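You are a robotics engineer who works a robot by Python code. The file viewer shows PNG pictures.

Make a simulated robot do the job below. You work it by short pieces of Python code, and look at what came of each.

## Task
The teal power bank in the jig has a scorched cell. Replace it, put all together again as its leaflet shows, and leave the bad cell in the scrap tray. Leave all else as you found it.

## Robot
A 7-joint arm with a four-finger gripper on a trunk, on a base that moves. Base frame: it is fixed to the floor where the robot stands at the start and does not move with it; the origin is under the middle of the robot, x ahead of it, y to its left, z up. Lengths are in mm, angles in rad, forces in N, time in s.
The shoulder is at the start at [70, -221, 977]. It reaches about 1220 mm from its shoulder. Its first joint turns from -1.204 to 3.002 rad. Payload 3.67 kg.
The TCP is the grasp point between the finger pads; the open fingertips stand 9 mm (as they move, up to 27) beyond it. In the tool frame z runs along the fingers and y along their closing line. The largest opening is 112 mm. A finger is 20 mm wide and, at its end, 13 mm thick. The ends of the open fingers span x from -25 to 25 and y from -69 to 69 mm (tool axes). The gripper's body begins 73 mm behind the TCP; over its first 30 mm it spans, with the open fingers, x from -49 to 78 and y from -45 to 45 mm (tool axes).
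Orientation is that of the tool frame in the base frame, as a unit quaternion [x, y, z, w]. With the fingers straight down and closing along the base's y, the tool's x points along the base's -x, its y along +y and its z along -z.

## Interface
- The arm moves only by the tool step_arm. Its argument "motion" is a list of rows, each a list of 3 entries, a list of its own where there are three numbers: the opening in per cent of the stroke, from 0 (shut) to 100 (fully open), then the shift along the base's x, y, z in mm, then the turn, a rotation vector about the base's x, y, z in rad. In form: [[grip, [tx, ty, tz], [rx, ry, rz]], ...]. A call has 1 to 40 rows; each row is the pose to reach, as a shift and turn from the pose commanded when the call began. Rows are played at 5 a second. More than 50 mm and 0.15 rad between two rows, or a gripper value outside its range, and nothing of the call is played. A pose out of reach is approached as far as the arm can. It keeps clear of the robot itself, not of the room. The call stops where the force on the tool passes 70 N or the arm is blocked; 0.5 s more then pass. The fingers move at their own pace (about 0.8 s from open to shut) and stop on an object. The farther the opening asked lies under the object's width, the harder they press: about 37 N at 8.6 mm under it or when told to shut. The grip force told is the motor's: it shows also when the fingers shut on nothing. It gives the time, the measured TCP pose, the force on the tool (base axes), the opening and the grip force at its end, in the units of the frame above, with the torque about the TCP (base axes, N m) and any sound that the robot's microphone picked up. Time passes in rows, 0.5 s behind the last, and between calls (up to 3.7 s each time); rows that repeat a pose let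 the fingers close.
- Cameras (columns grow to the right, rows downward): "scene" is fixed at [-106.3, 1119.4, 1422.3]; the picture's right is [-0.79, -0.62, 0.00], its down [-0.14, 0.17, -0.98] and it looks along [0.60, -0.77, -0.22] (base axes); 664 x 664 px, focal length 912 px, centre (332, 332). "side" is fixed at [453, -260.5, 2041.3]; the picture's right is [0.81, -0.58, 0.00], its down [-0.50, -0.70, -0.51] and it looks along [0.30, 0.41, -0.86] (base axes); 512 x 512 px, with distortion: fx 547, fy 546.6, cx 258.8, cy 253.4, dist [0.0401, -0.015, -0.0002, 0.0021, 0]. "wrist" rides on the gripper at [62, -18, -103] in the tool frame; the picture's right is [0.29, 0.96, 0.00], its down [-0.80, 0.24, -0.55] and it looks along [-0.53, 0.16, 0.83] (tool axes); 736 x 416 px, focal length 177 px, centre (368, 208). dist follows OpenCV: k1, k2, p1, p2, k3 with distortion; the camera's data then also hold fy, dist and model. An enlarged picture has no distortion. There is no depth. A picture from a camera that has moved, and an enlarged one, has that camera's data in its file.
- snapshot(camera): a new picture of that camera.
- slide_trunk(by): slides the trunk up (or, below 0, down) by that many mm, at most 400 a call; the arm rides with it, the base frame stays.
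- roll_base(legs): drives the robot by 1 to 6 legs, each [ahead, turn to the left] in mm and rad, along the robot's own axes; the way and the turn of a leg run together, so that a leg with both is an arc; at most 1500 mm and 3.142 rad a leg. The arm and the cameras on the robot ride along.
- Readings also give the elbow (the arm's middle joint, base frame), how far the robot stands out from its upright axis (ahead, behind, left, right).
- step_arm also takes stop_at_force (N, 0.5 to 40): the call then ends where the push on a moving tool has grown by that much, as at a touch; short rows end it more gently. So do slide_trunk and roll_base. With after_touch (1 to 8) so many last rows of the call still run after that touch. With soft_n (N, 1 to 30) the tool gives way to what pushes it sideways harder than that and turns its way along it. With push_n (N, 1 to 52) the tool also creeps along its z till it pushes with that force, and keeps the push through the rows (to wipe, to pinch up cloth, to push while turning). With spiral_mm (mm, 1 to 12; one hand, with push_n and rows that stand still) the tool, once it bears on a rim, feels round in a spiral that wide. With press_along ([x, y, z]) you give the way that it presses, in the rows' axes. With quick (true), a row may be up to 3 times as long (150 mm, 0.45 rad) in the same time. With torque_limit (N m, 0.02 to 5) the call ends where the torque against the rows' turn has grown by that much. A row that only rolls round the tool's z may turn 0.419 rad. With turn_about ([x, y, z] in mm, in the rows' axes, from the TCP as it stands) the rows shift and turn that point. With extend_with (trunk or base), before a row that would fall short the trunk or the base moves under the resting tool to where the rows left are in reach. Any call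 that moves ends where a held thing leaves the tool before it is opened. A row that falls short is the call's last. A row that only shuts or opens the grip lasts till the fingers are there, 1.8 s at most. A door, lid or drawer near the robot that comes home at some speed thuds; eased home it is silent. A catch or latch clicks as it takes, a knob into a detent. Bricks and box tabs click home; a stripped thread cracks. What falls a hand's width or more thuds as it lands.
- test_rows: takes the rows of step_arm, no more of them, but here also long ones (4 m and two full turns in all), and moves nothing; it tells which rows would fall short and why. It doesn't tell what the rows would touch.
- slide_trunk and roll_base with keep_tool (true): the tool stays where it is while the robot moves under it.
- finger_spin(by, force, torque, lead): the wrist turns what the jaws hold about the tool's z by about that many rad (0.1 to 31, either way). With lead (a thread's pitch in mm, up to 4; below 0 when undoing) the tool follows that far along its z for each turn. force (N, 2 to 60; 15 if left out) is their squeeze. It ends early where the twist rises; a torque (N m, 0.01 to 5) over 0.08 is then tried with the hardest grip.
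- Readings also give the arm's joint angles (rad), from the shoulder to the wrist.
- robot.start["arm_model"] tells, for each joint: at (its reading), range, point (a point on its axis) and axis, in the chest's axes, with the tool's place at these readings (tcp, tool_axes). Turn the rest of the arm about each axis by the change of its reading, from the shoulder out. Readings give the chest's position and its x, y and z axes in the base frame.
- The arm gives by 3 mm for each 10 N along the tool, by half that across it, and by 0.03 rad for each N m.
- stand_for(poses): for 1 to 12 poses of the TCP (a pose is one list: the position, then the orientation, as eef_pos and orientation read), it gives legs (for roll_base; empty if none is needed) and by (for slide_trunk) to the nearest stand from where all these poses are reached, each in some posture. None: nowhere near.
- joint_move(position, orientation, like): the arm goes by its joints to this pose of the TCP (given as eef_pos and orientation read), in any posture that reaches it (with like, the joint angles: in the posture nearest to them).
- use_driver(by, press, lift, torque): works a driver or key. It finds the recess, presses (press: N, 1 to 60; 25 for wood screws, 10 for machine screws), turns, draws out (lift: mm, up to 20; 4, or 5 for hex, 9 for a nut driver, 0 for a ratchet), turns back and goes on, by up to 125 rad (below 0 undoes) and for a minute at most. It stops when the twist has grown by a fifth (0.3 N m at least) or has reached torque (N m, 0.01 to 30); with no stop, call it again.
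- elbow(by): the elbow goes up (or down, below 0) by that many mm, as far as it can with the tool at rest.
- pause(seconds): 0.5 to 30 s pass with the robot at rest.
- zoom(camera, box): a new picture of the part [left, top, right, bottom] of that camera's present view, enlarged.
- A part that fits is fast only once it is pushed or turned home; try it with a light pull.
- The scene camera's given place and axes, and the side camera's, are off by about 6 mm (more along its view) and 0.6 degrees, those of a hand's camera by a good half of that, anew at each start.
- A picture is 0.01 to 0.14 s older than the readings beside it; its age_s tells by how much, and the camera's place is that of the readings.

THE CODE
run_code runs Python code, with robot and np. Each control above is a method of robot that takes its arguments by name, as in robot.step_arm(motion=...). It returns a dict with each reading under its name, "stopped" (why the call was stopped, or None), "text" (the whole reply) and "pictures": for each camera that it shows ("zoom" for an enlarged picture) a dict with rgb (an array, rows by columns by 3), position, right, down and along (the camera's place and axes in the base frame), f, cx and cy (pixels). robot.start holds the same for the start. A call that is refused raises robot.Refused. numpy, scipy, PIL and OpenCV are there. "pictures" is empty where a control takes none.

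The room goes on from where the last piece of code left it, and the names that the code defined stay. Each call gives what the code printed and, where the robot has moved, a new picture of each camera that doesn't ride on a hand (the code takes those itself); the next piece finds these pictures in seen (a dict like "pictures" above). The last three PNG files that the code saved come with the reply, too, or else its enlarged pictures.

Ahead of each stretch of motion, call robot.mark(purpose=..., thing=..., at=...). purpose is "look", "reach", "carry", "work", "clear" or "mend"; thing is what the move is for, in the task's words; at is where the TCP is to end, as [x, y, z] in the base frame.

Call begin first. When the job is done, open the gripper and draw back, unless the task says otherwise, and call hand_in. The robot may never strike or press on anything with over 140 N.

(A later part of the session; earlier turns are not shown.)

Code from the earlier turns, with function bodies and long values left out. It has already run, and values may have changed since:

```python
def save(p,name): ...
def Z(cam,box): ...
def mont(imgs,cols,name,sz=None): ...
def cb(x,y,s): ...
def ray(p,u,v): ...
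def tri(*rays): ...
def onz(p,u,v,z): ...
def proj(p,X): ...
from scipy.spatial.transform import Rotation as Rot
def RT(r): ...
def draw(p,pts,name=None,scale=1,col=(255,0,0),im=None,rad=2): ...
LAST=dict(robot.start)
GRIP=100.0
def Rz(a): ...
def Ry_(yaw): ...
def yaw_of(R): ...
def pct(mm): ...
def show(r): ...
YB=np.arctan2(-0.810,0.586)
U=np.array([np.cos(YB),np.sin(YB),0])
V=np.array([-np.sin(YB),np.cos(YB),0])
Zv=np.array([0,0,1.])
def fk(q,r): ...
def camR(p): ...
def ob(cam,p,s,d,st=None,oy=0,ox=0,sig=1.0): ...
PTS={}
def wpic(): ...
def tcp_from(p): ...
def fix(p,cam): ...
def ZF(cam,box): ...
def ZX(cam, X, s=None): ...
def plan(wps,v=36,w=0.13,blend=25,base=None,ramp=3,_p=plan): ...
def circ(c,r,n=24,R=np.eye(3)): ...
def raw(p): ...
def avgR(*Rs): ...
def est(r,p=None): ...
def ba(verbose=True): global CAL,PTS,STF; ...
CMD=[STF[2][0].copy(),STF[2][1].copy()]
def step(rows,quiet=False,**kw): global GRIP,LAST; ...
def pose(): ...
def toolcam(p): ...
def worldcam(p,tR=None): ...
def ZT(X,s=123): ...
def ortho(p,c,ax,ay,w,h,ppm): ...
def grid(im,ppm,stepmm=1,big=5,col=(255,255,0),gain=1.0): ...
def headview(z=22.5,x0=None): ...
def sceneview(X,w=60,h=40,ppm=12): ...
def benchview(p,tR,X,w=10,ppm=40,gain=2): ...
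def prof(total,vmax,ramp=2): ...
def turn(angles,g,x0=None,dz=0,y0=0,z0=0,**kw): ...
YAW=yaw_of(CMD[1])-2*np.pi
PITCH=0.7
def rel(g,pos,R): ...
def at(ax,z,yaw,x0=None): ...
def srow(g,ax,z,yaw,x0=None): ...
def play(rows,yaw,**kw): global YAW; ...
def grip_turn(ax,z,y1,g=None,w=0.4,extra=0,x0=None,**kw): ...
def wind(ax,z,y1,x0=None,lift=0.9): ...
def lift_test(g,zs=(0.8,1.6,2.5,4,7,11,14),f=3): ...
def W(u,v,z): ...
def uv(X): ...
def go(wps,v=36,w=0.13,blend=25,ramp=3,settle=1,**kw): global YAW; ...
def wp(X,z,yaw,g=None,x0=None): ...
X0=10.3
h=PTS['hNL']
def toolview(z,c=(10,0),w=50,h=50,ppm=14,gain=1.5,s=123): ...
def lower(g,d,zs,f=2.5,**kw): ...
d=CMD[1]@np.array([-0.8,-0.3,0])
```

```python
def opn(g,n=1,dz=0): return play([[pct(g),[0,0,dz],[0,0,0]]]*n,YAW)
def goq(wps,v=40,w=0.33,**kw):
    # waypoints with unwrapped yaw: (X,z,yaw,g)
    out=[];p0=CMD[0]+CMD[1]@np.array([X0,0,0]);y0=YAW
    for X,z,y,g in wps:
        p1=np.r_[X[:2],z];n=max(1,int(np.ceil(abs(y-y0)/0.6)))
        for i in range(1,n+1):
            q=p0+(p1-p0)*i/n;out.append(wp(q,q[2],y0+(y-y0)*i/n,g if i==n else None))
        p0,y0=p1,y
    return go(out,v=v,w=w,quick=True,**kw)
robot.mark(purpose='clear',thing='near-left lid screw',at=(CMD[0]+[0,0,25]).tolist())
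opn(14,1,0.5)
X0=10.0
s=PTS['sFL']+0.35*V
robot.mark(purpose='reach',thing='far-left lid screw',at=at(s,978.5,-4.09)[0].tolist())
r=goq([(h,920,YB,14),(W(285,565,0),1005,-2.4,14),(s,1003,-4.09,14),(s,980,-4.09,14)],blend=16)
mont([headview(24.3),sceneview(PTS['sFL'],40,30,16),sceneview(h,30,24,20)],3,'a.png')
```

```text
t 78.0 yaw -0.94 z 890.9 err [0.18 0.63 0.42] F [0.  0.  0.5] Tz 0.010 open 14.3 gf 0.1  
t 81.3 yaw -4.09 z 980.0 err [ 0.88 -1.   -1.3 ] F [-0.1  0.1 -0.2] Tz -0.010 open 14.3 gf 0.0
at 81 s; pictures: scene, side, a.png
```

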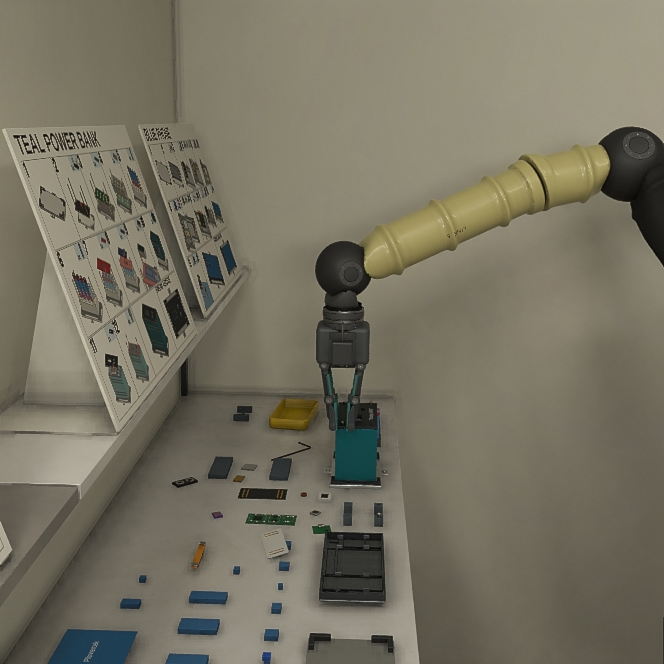

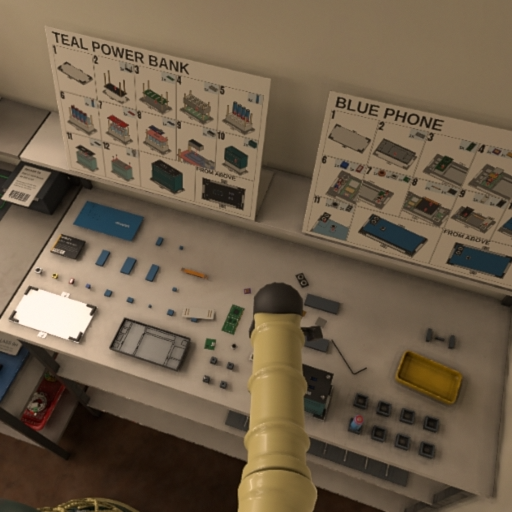

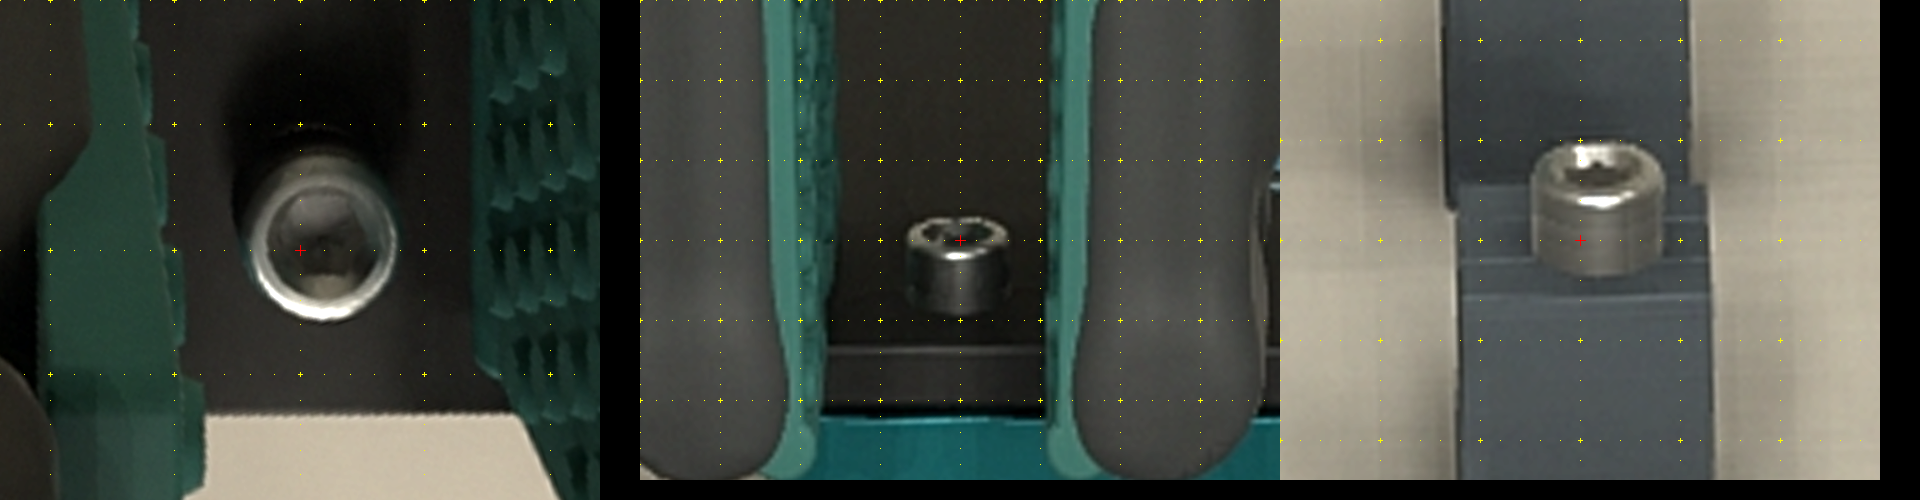

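```python
AX=s+CMD[1]@np.array([0.3,0.8,0]);ZL=978.4
robot.mark(purpose='work',thing='far-left lid screw',at=at(AX,ZL,YAW)[0].tolist())
def first_stroke(ax,z,y1,g=3.0):
    play([srow(9,ax,z+0.3,YAW),srow(g,ax,z,YAW),srow(g,ax,z,YAW)],YAW)
    if LAST['opening']<5: return LAST
    A=np.r_[0.05,0.15,0.15+prof(y1-YAW-0.15,0.4)];dz=PITCH/(2*np.pi)
    return play([srow(g,ax,z+a*dz,YAW+a) for a in A],y1,quick=True)
r=first_stroke(AX,ZL,0.65)
H=4.74*PITCH/2/np.pi
if r['opening']>5:
    wind(AX,ZL,-4.09)
mont([headview(22),sceneview(PTS['sFL'],40,30,16)],3,'a.png')
```

```text
t 82.2 yaw -4.09 z 978.4 err [ 0.27 -0.26  0.83] F [-0.1  1.   0.3] Tz 0.015 open 6.9 gf 35.0  
t 85.8 yaw 0.65 z 978.9 err [ 0.3  -0.39  0.51] F [-0.4 -0.3  2.6] Tz 0.030 open 6.9 gf 34.9  
t 89.5 yaw -4.09 z 978.4 err [1.4  1.1  0.59] F [0.6 0.2 0.5] Tz -0.006 open 9.6 gf 0.0
at 89 s; pictures: scene, side, a.png
```

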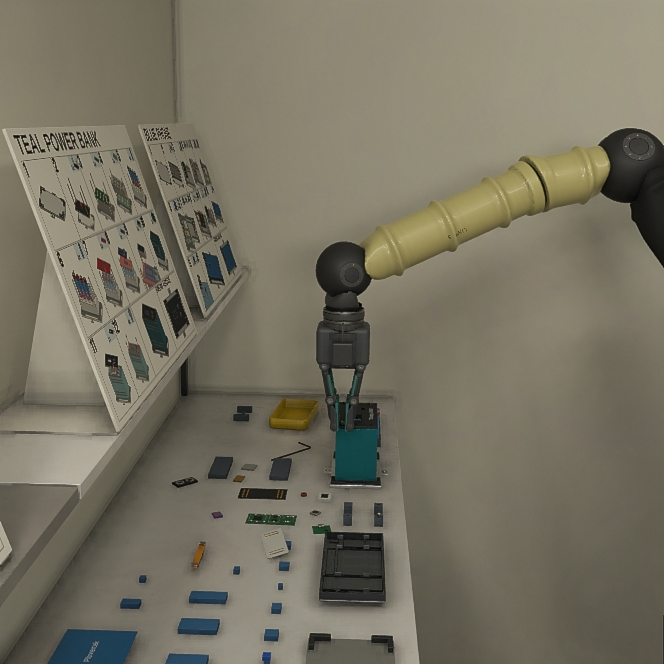

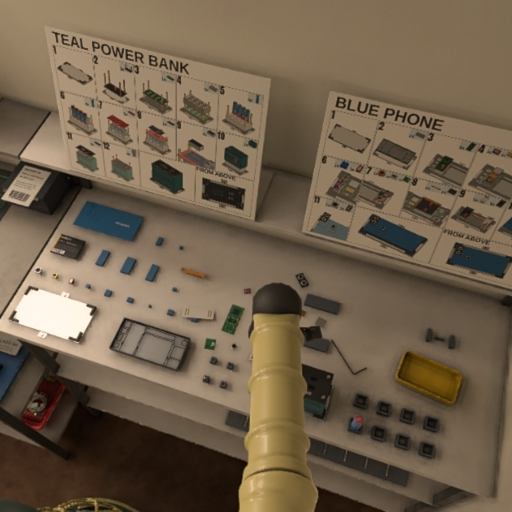

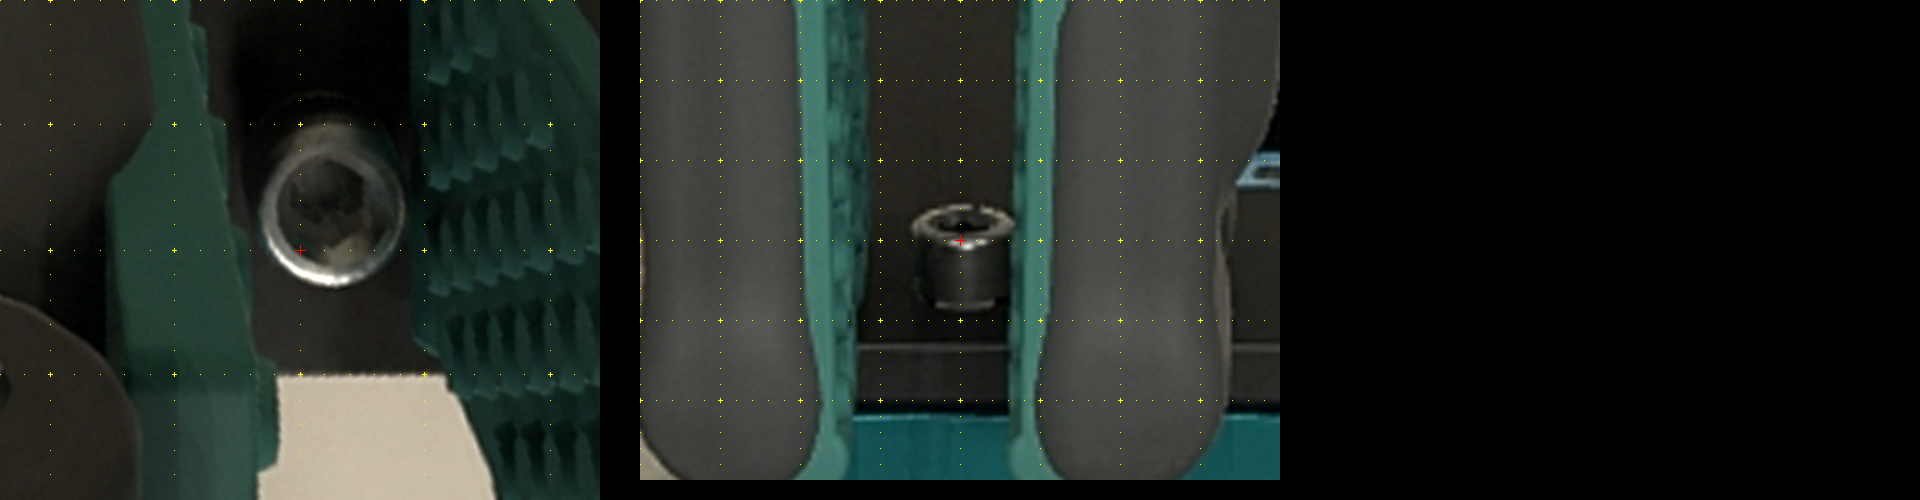

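```python
AX=AX+CMD[1]@np.array([0.8,0.7,0])
def undo(ax,H,Y0,Y1,yend,Hend=3.4):
    first=True
    while True:
        z=ZL+max(0,H-0.7)
        y0=YAW if first else Y0
        last=H+(yend-y0)*PITCH/2/np.pi>=Hend
        if not first: wind(ax,z,y0)
        first=False
        y1=yend if last else Y1
        r=grip_turn(ax,z,y1,g=3.5,extra=0.8 if last else 0);H+=(y1-y0)*PITCH/2/np.pi
        if r['opening']<5 or r['stopped'] or np.abs(r['contact_force']).max()>8: print('trouble');return H,False
        if last: return H,True
H,ok=undo(AX,H,-5.05,0.65,YB)
print(H)
if ok:
    robot.mark(purpose='carry',thing='far-left lid screw',at=(CMD[0]+[0,0,14]).tolist())
    r=lift_test(3.5)
mont([headview(22),sceneview(PTS['sFL']+[0,0,8],40,40,16)],2,'a.png')
```

```text
t 93.0 yaw 0.65 z 978.9 err [ 1.2  -0.5   1.87] F [0.9 3.8 1.3] Tz -0.005 open 5.6 gf 9.1  
t 97.7 yaw -5.05 z 978.8 err [ 0.66  0.17 -0.39] F [0.6 0.9 2.7] Tz 0.007 open 9.5 gf 0.1  
t 102.1 yaw 0.65 z 979.4 err [0.37 0.34 0.18] F [ 0.7  0.7 -3.1] Tz 0.001 open 6.4 gf 8.7  
t 106.2 yaw -5.05 z 979.4 err [1.28 0.11 0.76] F [ 0.9 -0.2 -0.2] Tz -0.029 open 9.9 gf 0.1  
t 110.7 yaw 0.65 z 980.0 err [ 1.01 -0.44  0.74] F [-0.8  1.3  0.5] Tz -0.045 open 6.1 gf 34.2  
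t 115.4 yaw -5.05 z 980.0 err [1.04 0.7  0.58] F [-0.3 -0.7 -0.1] Tz 0.021 open 10.2 gf 0.1  
t 119.8 yaw 0.65 z 980.7 err [0.16 0.77 0.66] F [0.8 0.9 0.5] Tz -0.028 open 5.8 gf 7.0  
t 123.9 yaw -5.05 z 980.7 err [-0.98 -0.17  0.31] F [-0.1  0.8  0.7] Tz -0.036 open 9.9 gf 0.1  
t 127.6 yaw -0.94 z 981.9 err [0.59 0.92 0.17] F [0.  0.8 0.9] Tz -0.025 open 6.7 gf 34.5  
3.4186242594893237
t 129.4 yaw -0.94 z 995.9 err [-0.19 -0.32  0.4 ] F [-0.2  0.4 -0.5] Tz 0.031 open 6.7 gf 34.7
at 129 s; pictures: scene, side, a.png
```

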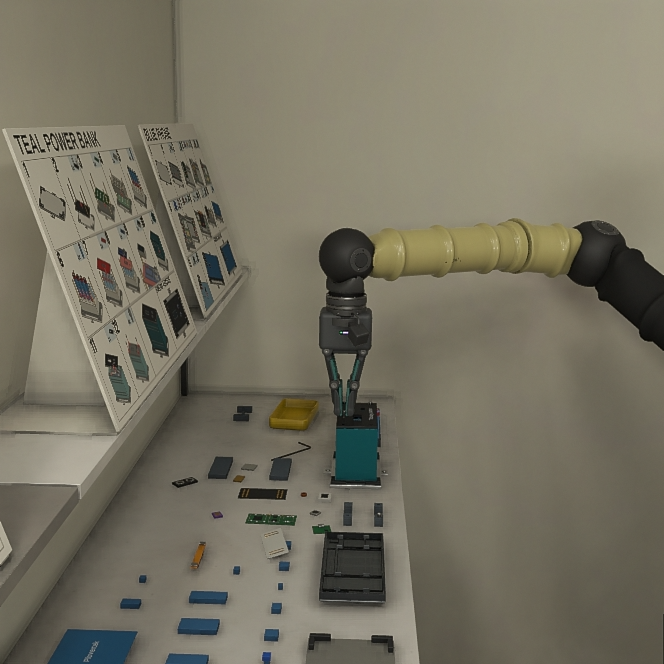

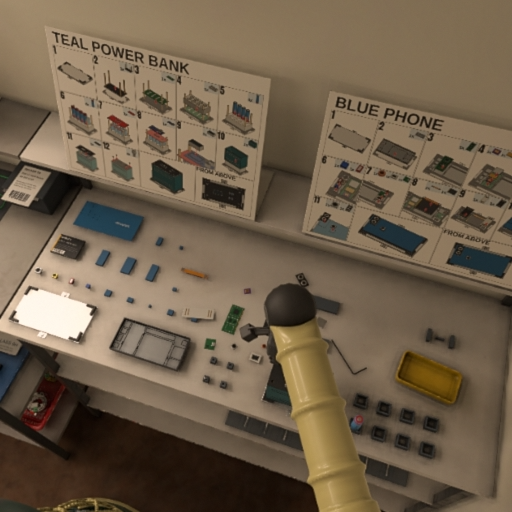

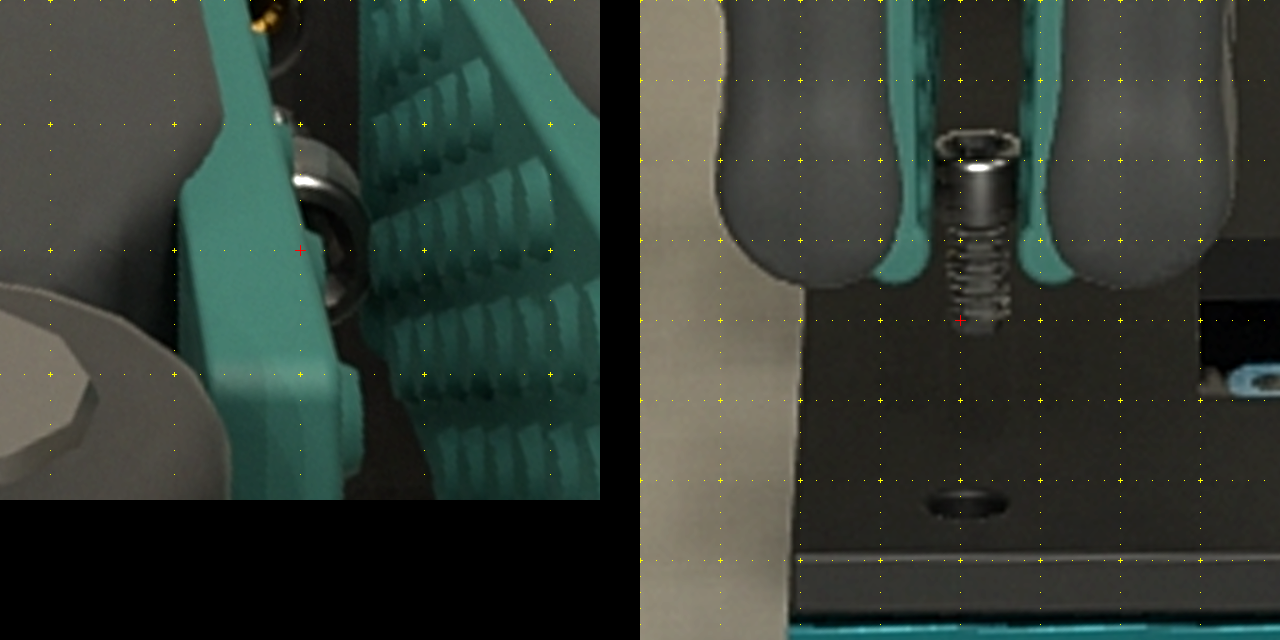

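```python
X0=10.2
h=PTS['hFL']-0.35*V
robot.mark(purpose='carry',thing='far-left lid screw',at=at(h,891,YB)[0].tolist())
r=go([wp(W(325,594,0),1000,YB),wp(h,935,YB),wp(h,900.5,YB)],blend=20,settle=2)
def standview(h,z=35.5): mont([toolview(z,(X0,0),30,36,20),sceneview(h,36,36,20)],2,'a.png')
standview(PTS['hFL'])
```

```text
t 131.9 yaw -0.94 z 900.5 err [-1.65  1.35  0.28] F [-0.2 -0.6  0.6] Tz -0.025 open 6.7 gf 34.7
at 132 s; pictures: scene, side, a.png
```

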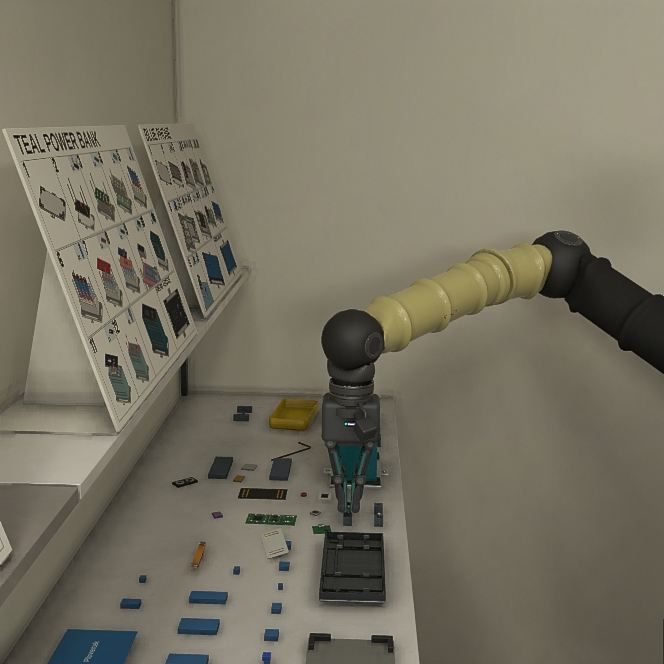

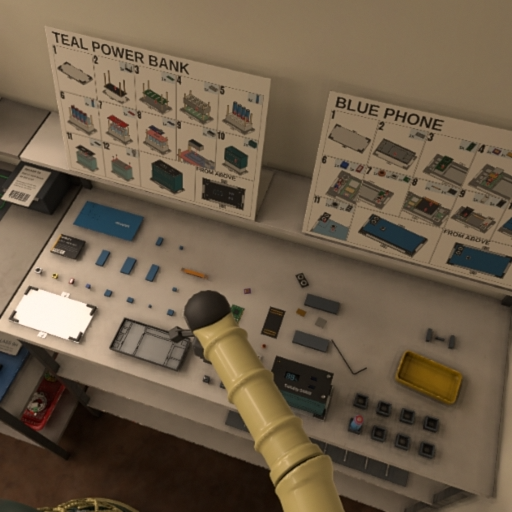

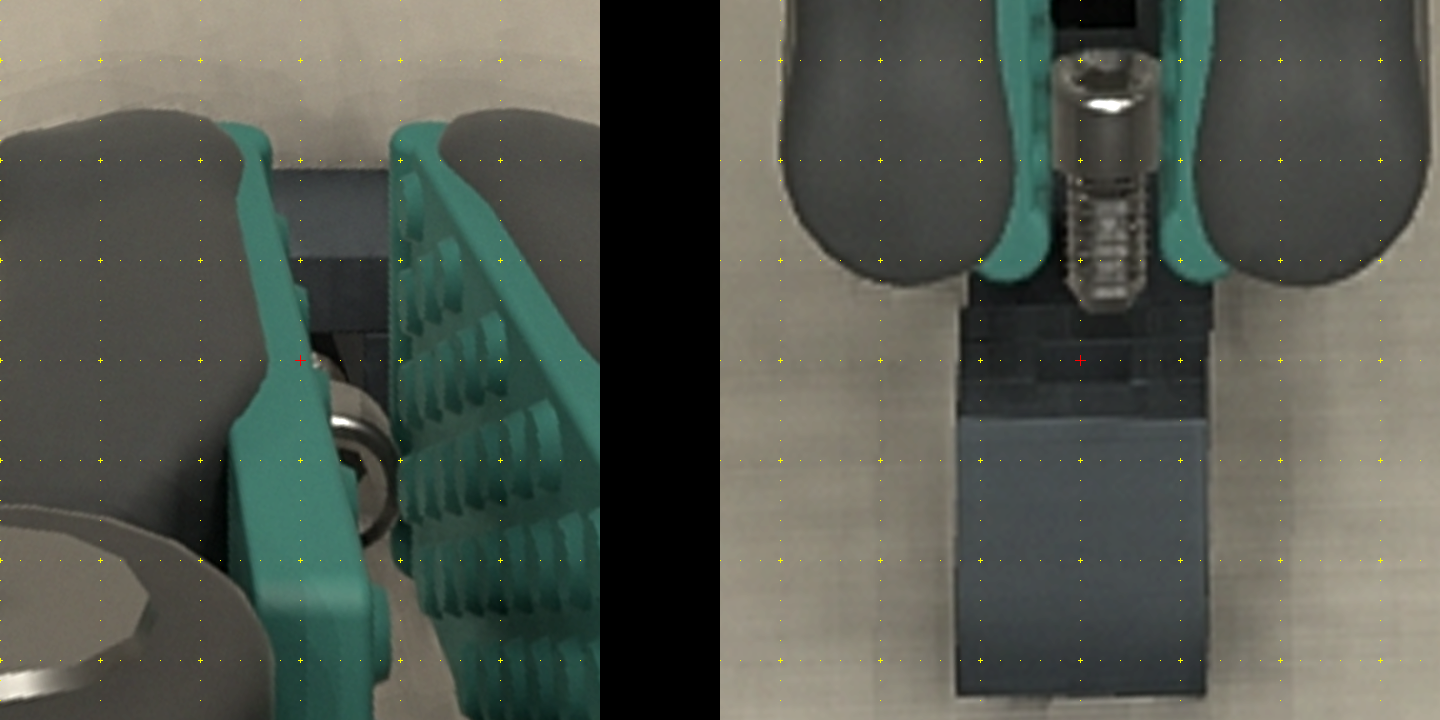

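```python
def nudge(dx,dy,dz,n=2,g=None,**kw):
    d=CMD[1]@np.array([dx,dy,0])+[0,0,dz];return play([[GRIP if g is None else pct(g),d,[0,0,0]]]*n,YAW,**kw)
nudge(-1.1,1.1,-2.2)
standview(PTS['hFL'],34.4)
```

```text
t 132.6 yaw -0.94 z 898.3 err [-1.13  0.17  0.73] F [-0.4 -0.6  0. ] Tz -0.037 open 6.7 gf 34.5
at 133 s; pictures: scene, side, a.png
```

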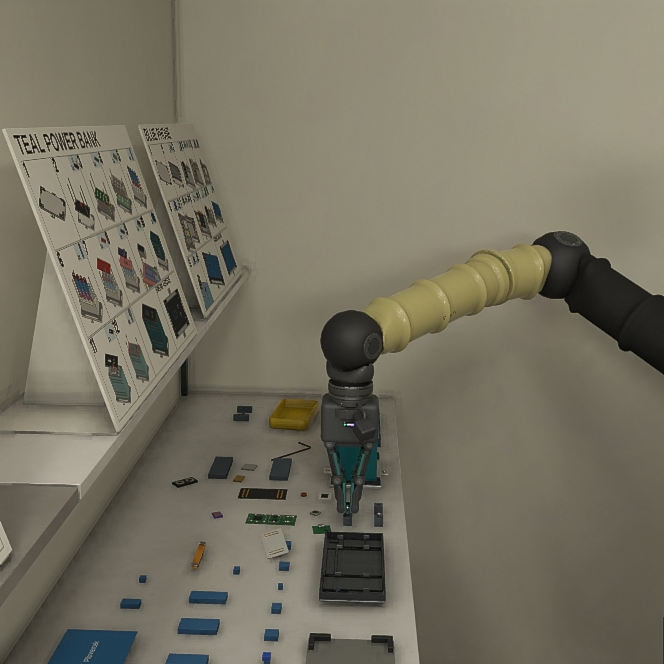

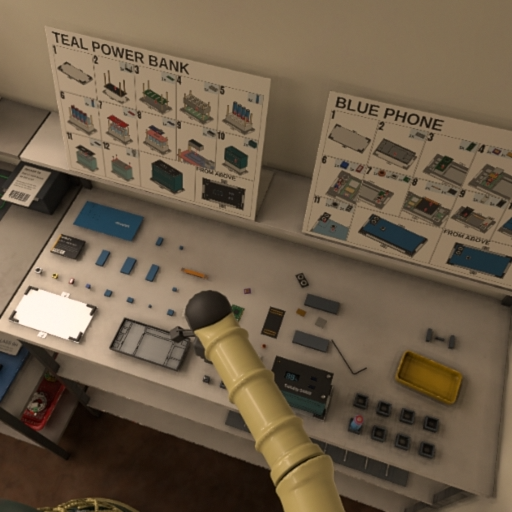

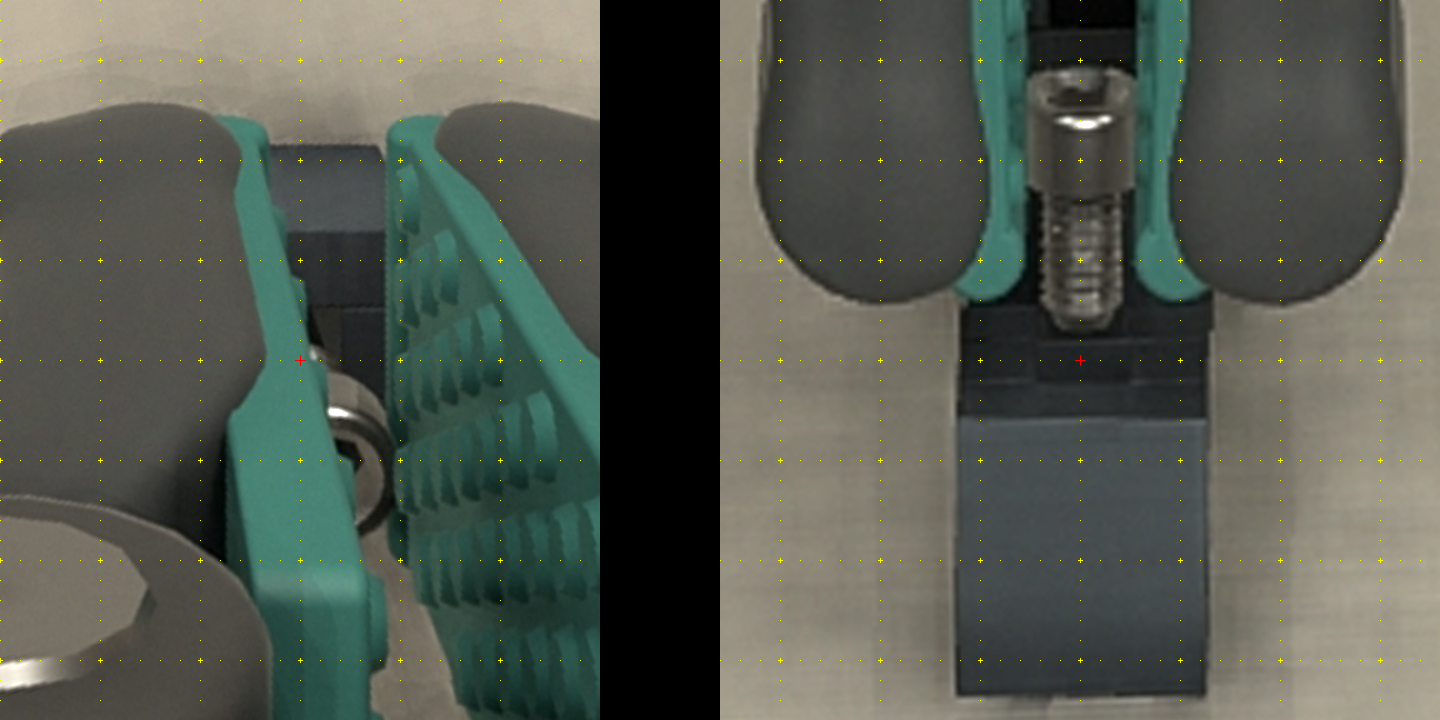

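```python
z0=CMD[0][2]
r=lower(3.5,CMD[1]@np.array([0.1,0,0]),(0.8,1.8,2.8,4.0,5.6,7.2,8.2,8.8),f=3)
standview(PTS['hFL'],27)
def to_screw(h,name,nm):
    global X0,s
    robot.mark(purpose='clear',thing='lid screw in its stand',at=(CMD[0]+[0,0,25]).tolist())
    opn(14,1,0.5);X0=10.0
    s=PTS[name]-0.1*V
    robot.mark(purpose='reach',thing=nm,at=at(s,978.5,-4.09)[0].tolist())
    hu=uv(h)
    r=goq([(h,920,YB,14),(W(max(hu[0],290),(hu[1]+uv(s)[1])/2,0),1005,-2.0,14),(s,1005,-4.09,14),(s,980,-4.09,14)],blend=16)
    mont([headview(23.8),sceneview(PTS[name],40,30,16),sceneview(h,30,24,20)],3,'b.png')
if z0-CMD[0][2]>7: to_screw(h,'sNR','near-right lid screw')
```

```text
t 134.1 yaw -0.94 z 895.1 err [0. 0. 0.] F [-0.3  0.1 -0.7] Tz -0.012 open 6.7 gf 35.0 stopped in row 5: the force on the tool changed by as much as was asked; the commanded pose now lies on the row's line, as far along as the tool got ["stopped in row 5: the force on the tool changed by as much as was asked; the commanded pose now lies on the row's line, as far along as the tool got"]
at 134 s; pictures: scene, side, a.png
```

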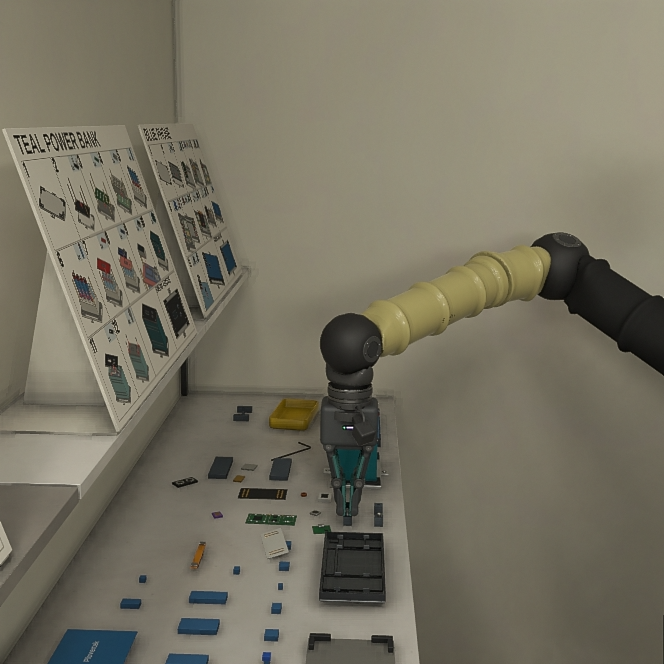

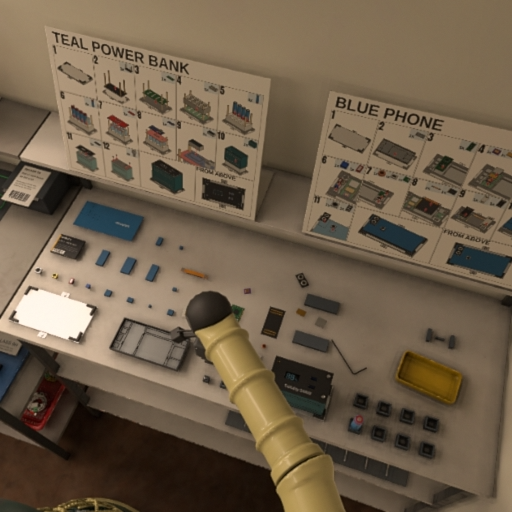

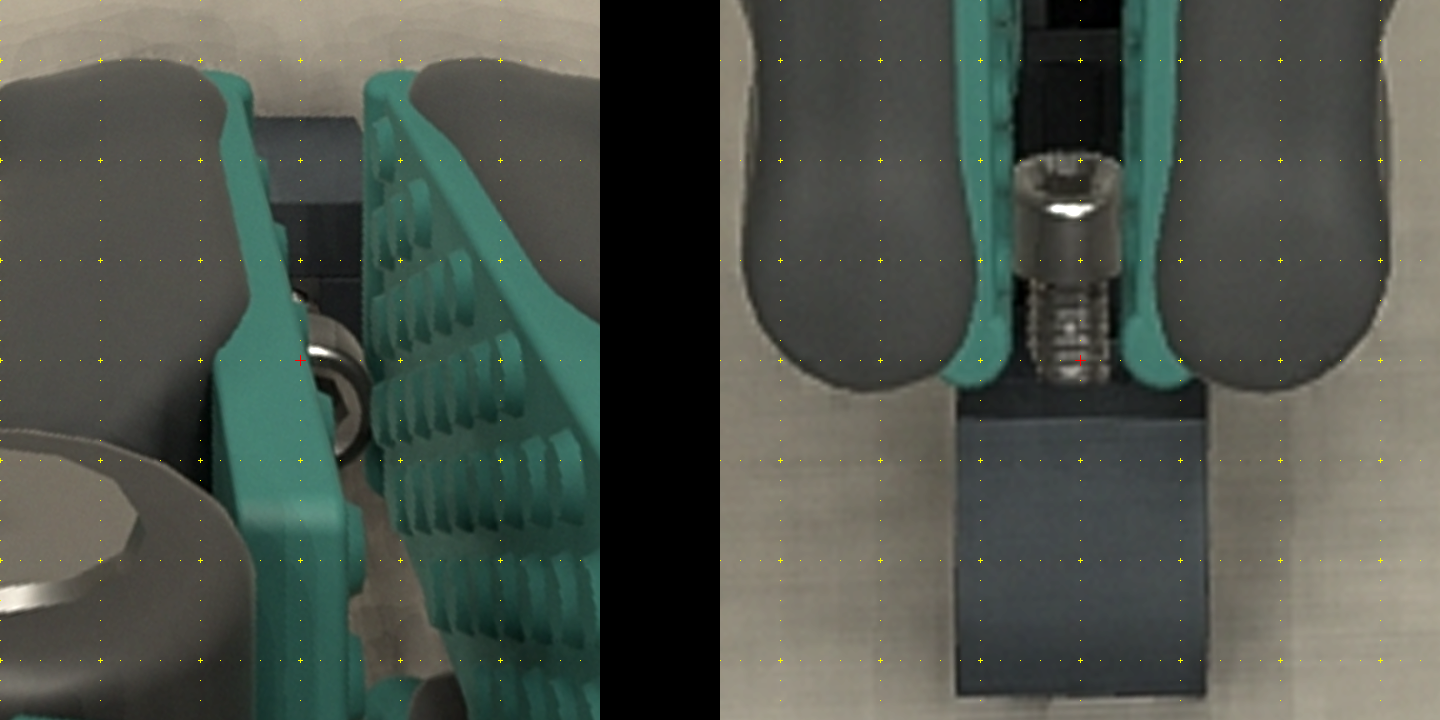

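```python
z0=CMD[0][2]
r=lower(3.5,CMD[1]@np.array([0.1,-0.6,0]),(0.4,1.4,2.6,3.8,4.7),f=4)
standview(PTS['hFL'],27)
if z0-CMD[0][2]>3.5: to_screw(h,'sNR','near-right lid screw')
```

```text
t 135.8 yaw -0.94 z 890.4 err [-0.12 -0.39  0.65] F [-0.7  0.4  1.2] Tz 0.007 open 6.7 gf 34.6  
t 136.6 yaw -0.94 z 890.9 err [ 0.39 -0.85 -0.68] F [-0.7 -0.1  0. ] Tz -0.026 open 14.1 gf 0.1  
t 139.8 yaw -4.09 z 980.0 err [ 1.61 -1.68 -0.65] F [ 0.7 -0.3 -0.5] Tz 0.016 open 14.1 gf 0.1
at 140 s; pictures: scene, side, a.png, b.png
```

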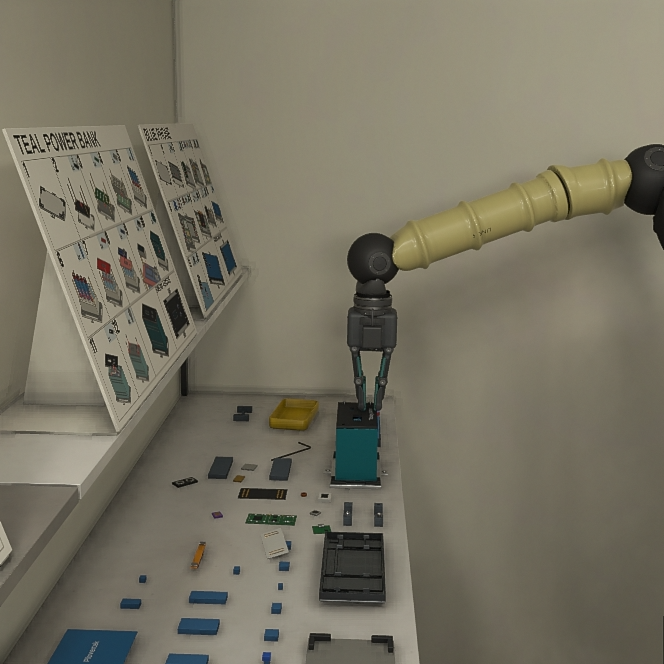

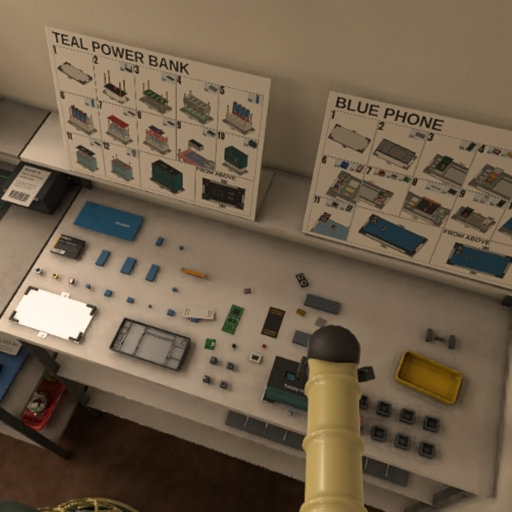

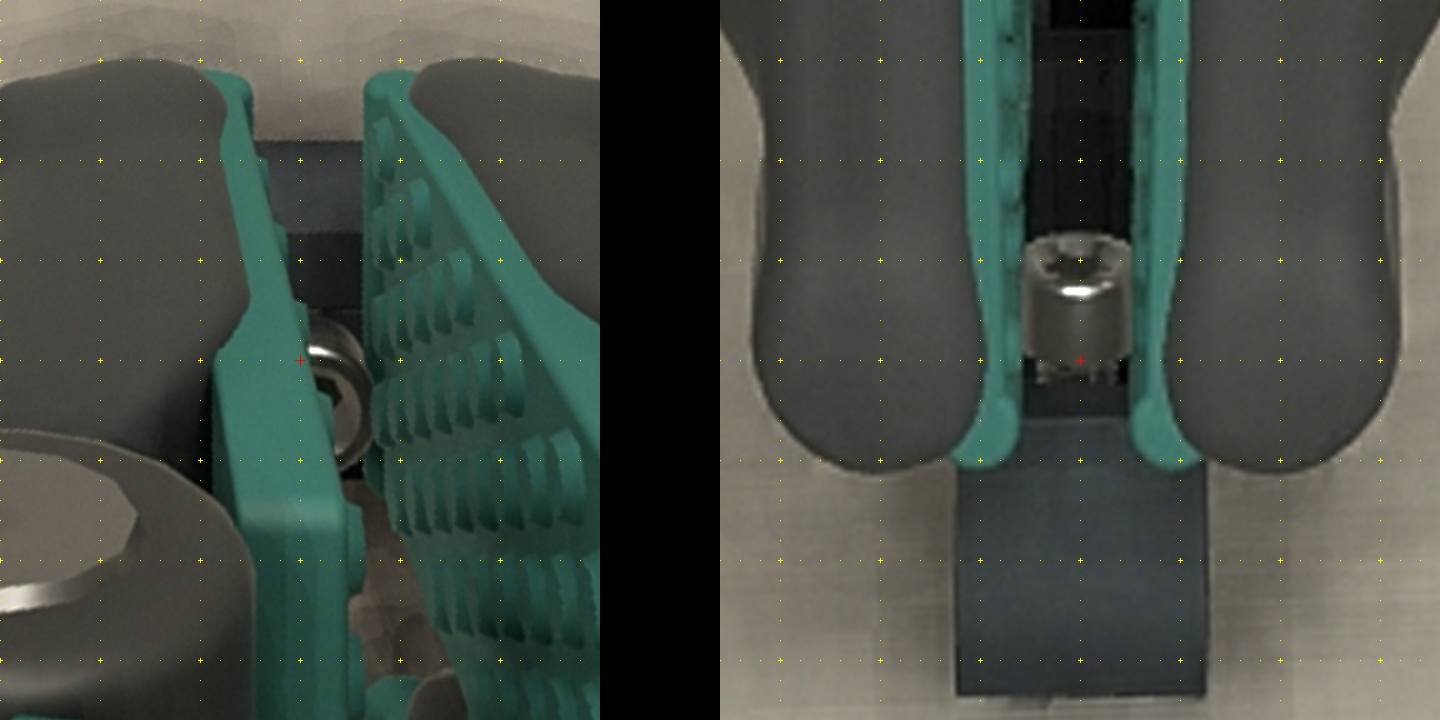

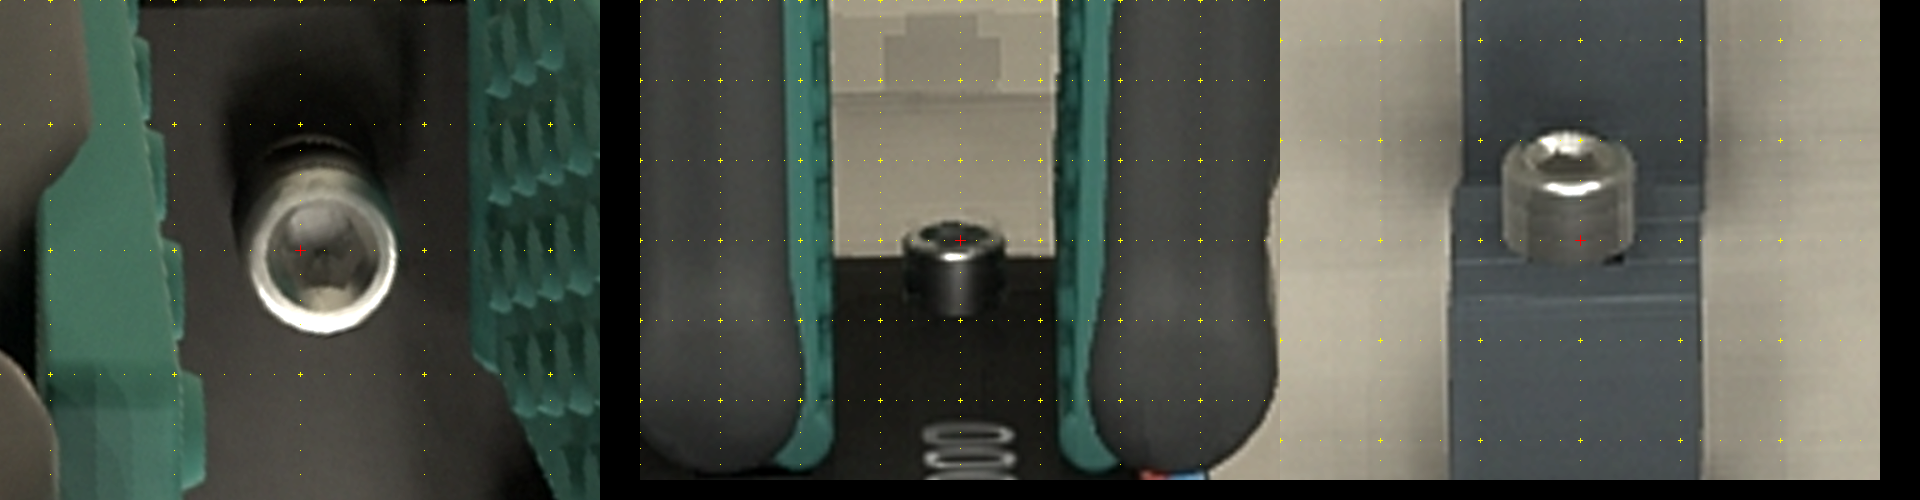

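```python
AX=s+CMD[1]@np.array([0.2,0.7,0]);ZL=978.5
robot.mark(purpose='work',thing='near-right lid screw',at=at(AX,ZL,YAW)[0].tolist())
r=first_stroke(AX,ZL,-0.15)
H=3.94*PITCH/2/np.pi
if r['opening']>5:
    wind(AX,ZL,-4.09)
mont([headview(22),sceneview(PTS['sNR'],40,30,16)],3,'a.png')
```

```text
t 140.4 yaw -4.09 z 978.5 err [ 1.86 -0.65  0.31] F [-1.  -0.5  2.4] Tz -0.029 open 7.2 gf 34.7  
t 143.6 yaw -0.15 z 978.9 err [ 1.03 -0.1   0.09] F [ 0.  -4.2  1.7] Tz -0.002 open 7.2 gf 34.9  
t 146.9 yaw -4.09 z 978.5 err [ 0.08 -0.14  0.18] F [ 0.3 -0.4  2.7] Tz -0.020 open 9.9 gf 0.0
at 147 s; pictures: scene, side, a.png
```

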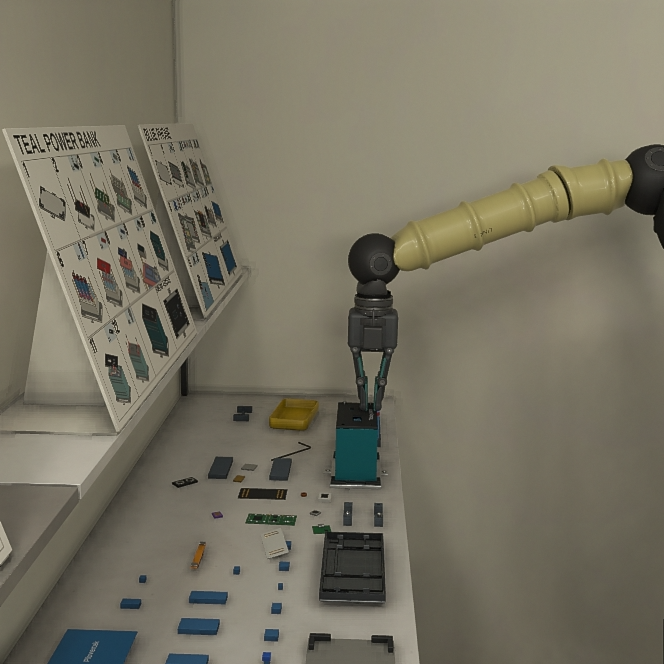

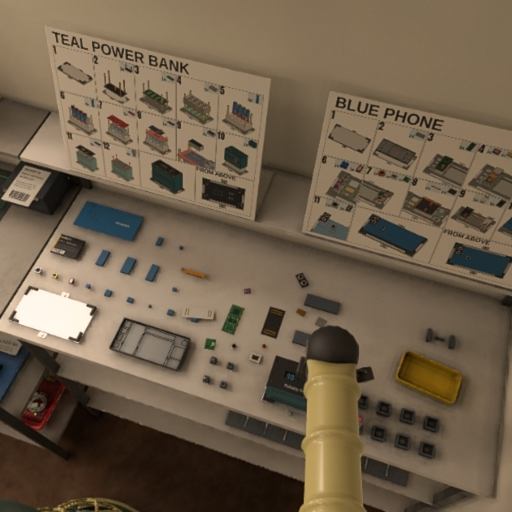

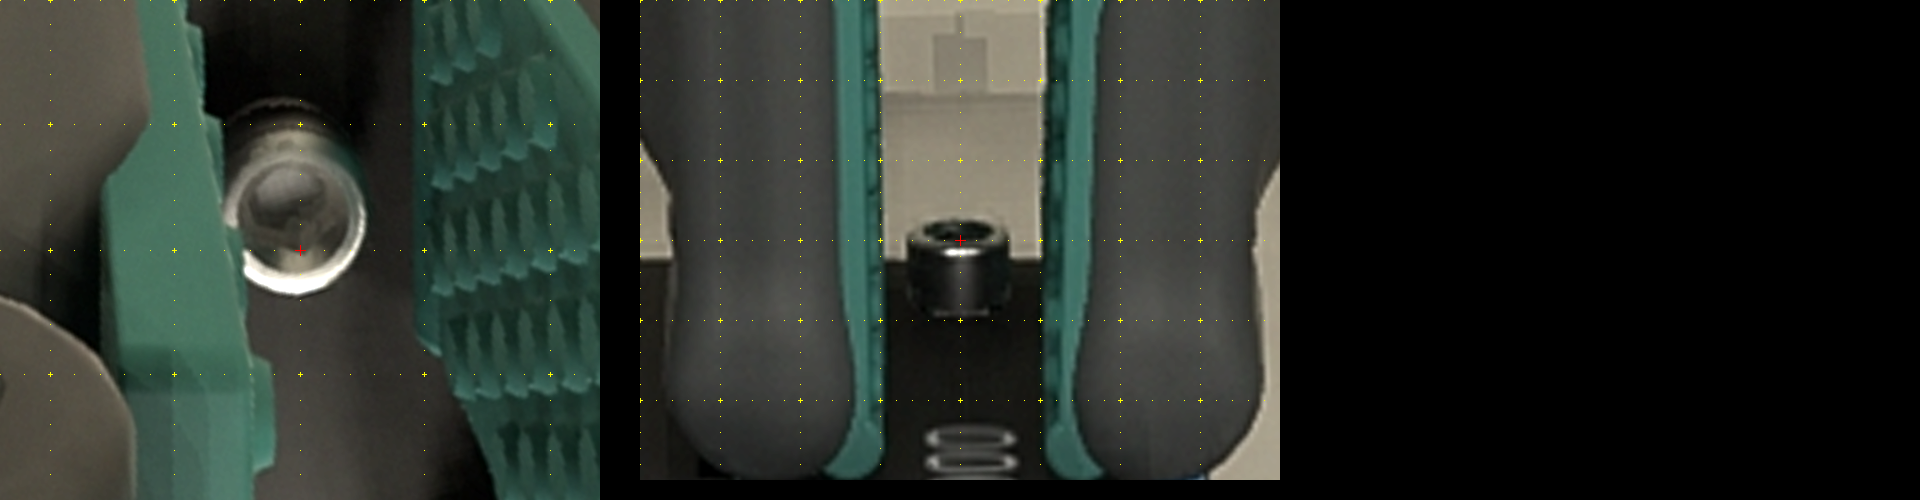

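```python
AX=AX+CMD[1]@np.array([0.6,-0.2,0])
H,ok=undo(AX,H,-4.85,-0.15,YB,3.38)
print(H)
if ok:
    robot.mark(purpose='carry',thing='near-right lid screw',at=at(PTS['hNR'],891,YB)[0].tolist())
    r=lift_test(3.5)
    mont([headview(22),sceneview(PTS['sNR']+[0,0,8],40,40,16)],2,'b.png')
    if not r['stopped'] and r['opening']>5:
        h=PTS['hNR']-0.3*V
        r=go([wp(W(455,553,0),1006,YB),wp(W(325,545,0),1004,YB),wp(h,950,YB),wp(h,899.8,YB)],blend=18,settle=2)
        standview(PTS['hNR'],35.2)
```

```text
t 150.4 yaw -0.15 z 978.9 err [ 0.32 -0.43 -0.6 ] F [2.1 1.2 2. ] Tz -0.005 open 5.8 gf 35.8  
t 154.1 yaw -4.85 z 978.7 err [-0.24  0.65  0.38] F [0.4 1.4 1.3] Tz -0.012 open 9.9 gf 0.1  
t 157.9 yaw -0.15 z 979.2 err [ 0.82  0.05 -0.31] F [ 3.2 -1.5  2.9] Tz -0.020 open 6.9 gf 34.3  
t 162.1 yaw -4.85 z 979.2 err [ 0.11  0.59 -1.1 ] F [-0.4 -0.1  0.3] Tz -0.006 open 10.0 gf 0.0  
t 165.9 yaw -0.15 z 979.7 err [ 0.62  0.48 -1.44] F [1.5 1.2 0.8] Tz -0.016 open 6.9 gf 35.9  
t 169.8 yaw -4.85 z 979.7 err [ 0.93 -0.38 -0.46] F [ 0.1  0.7 -0.1] Tz -0.000 open 10.3 gf 0.0  
t 173.7 yaw -0.15 z 980.2 err [0.13 0.24 0.42] F [-2.8 -0.3  2. ] Tz -0.007 open 6.2 gf 34.5  
t 177.6 yaw -4.85 z 980.2 err [ 0.61  0.36 -1.11] F [ 0.  -0.6  0.1] Tz 0.009 open 9.9 gf 0.0  
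t 181.4 yaw -0.15 z 980.8 err [ 0.64 -0.49 -0.82] F [ 2.3 -0.1  0.1] Tz 0.002 open 6.8 gf 33.7  
t 185.5 yaw -4.85 z 980.8 err [-0.11  0.5   0.45] F [-0.9  0.1  0.4] Tz -0.051 open 10.0 gf 0.1  
t 188.9 yaw -0.94 z 982.0 err [ 0.52 -0.08  0.7 ] F [-0.4  1.3  3.2] Tz 0.004 open 6.1 gf 6.9  
3.4074834134728906
t 190.8 yaw -0.94 z 996.0 err [ 0.38  1.03 -0.87] F [ 0.9 -0.4 -1.4] Tz 0.015 open 6.1 gf 6.7  
t 193.7 yaw -0.94 z 899.8 err [1.21 0.06 2.51] F [0.5 0.8 0. ] Tz 0.039 open 6.1 gf 7.0
at 194 s; pictures: scene, side, b.png, a.png
```

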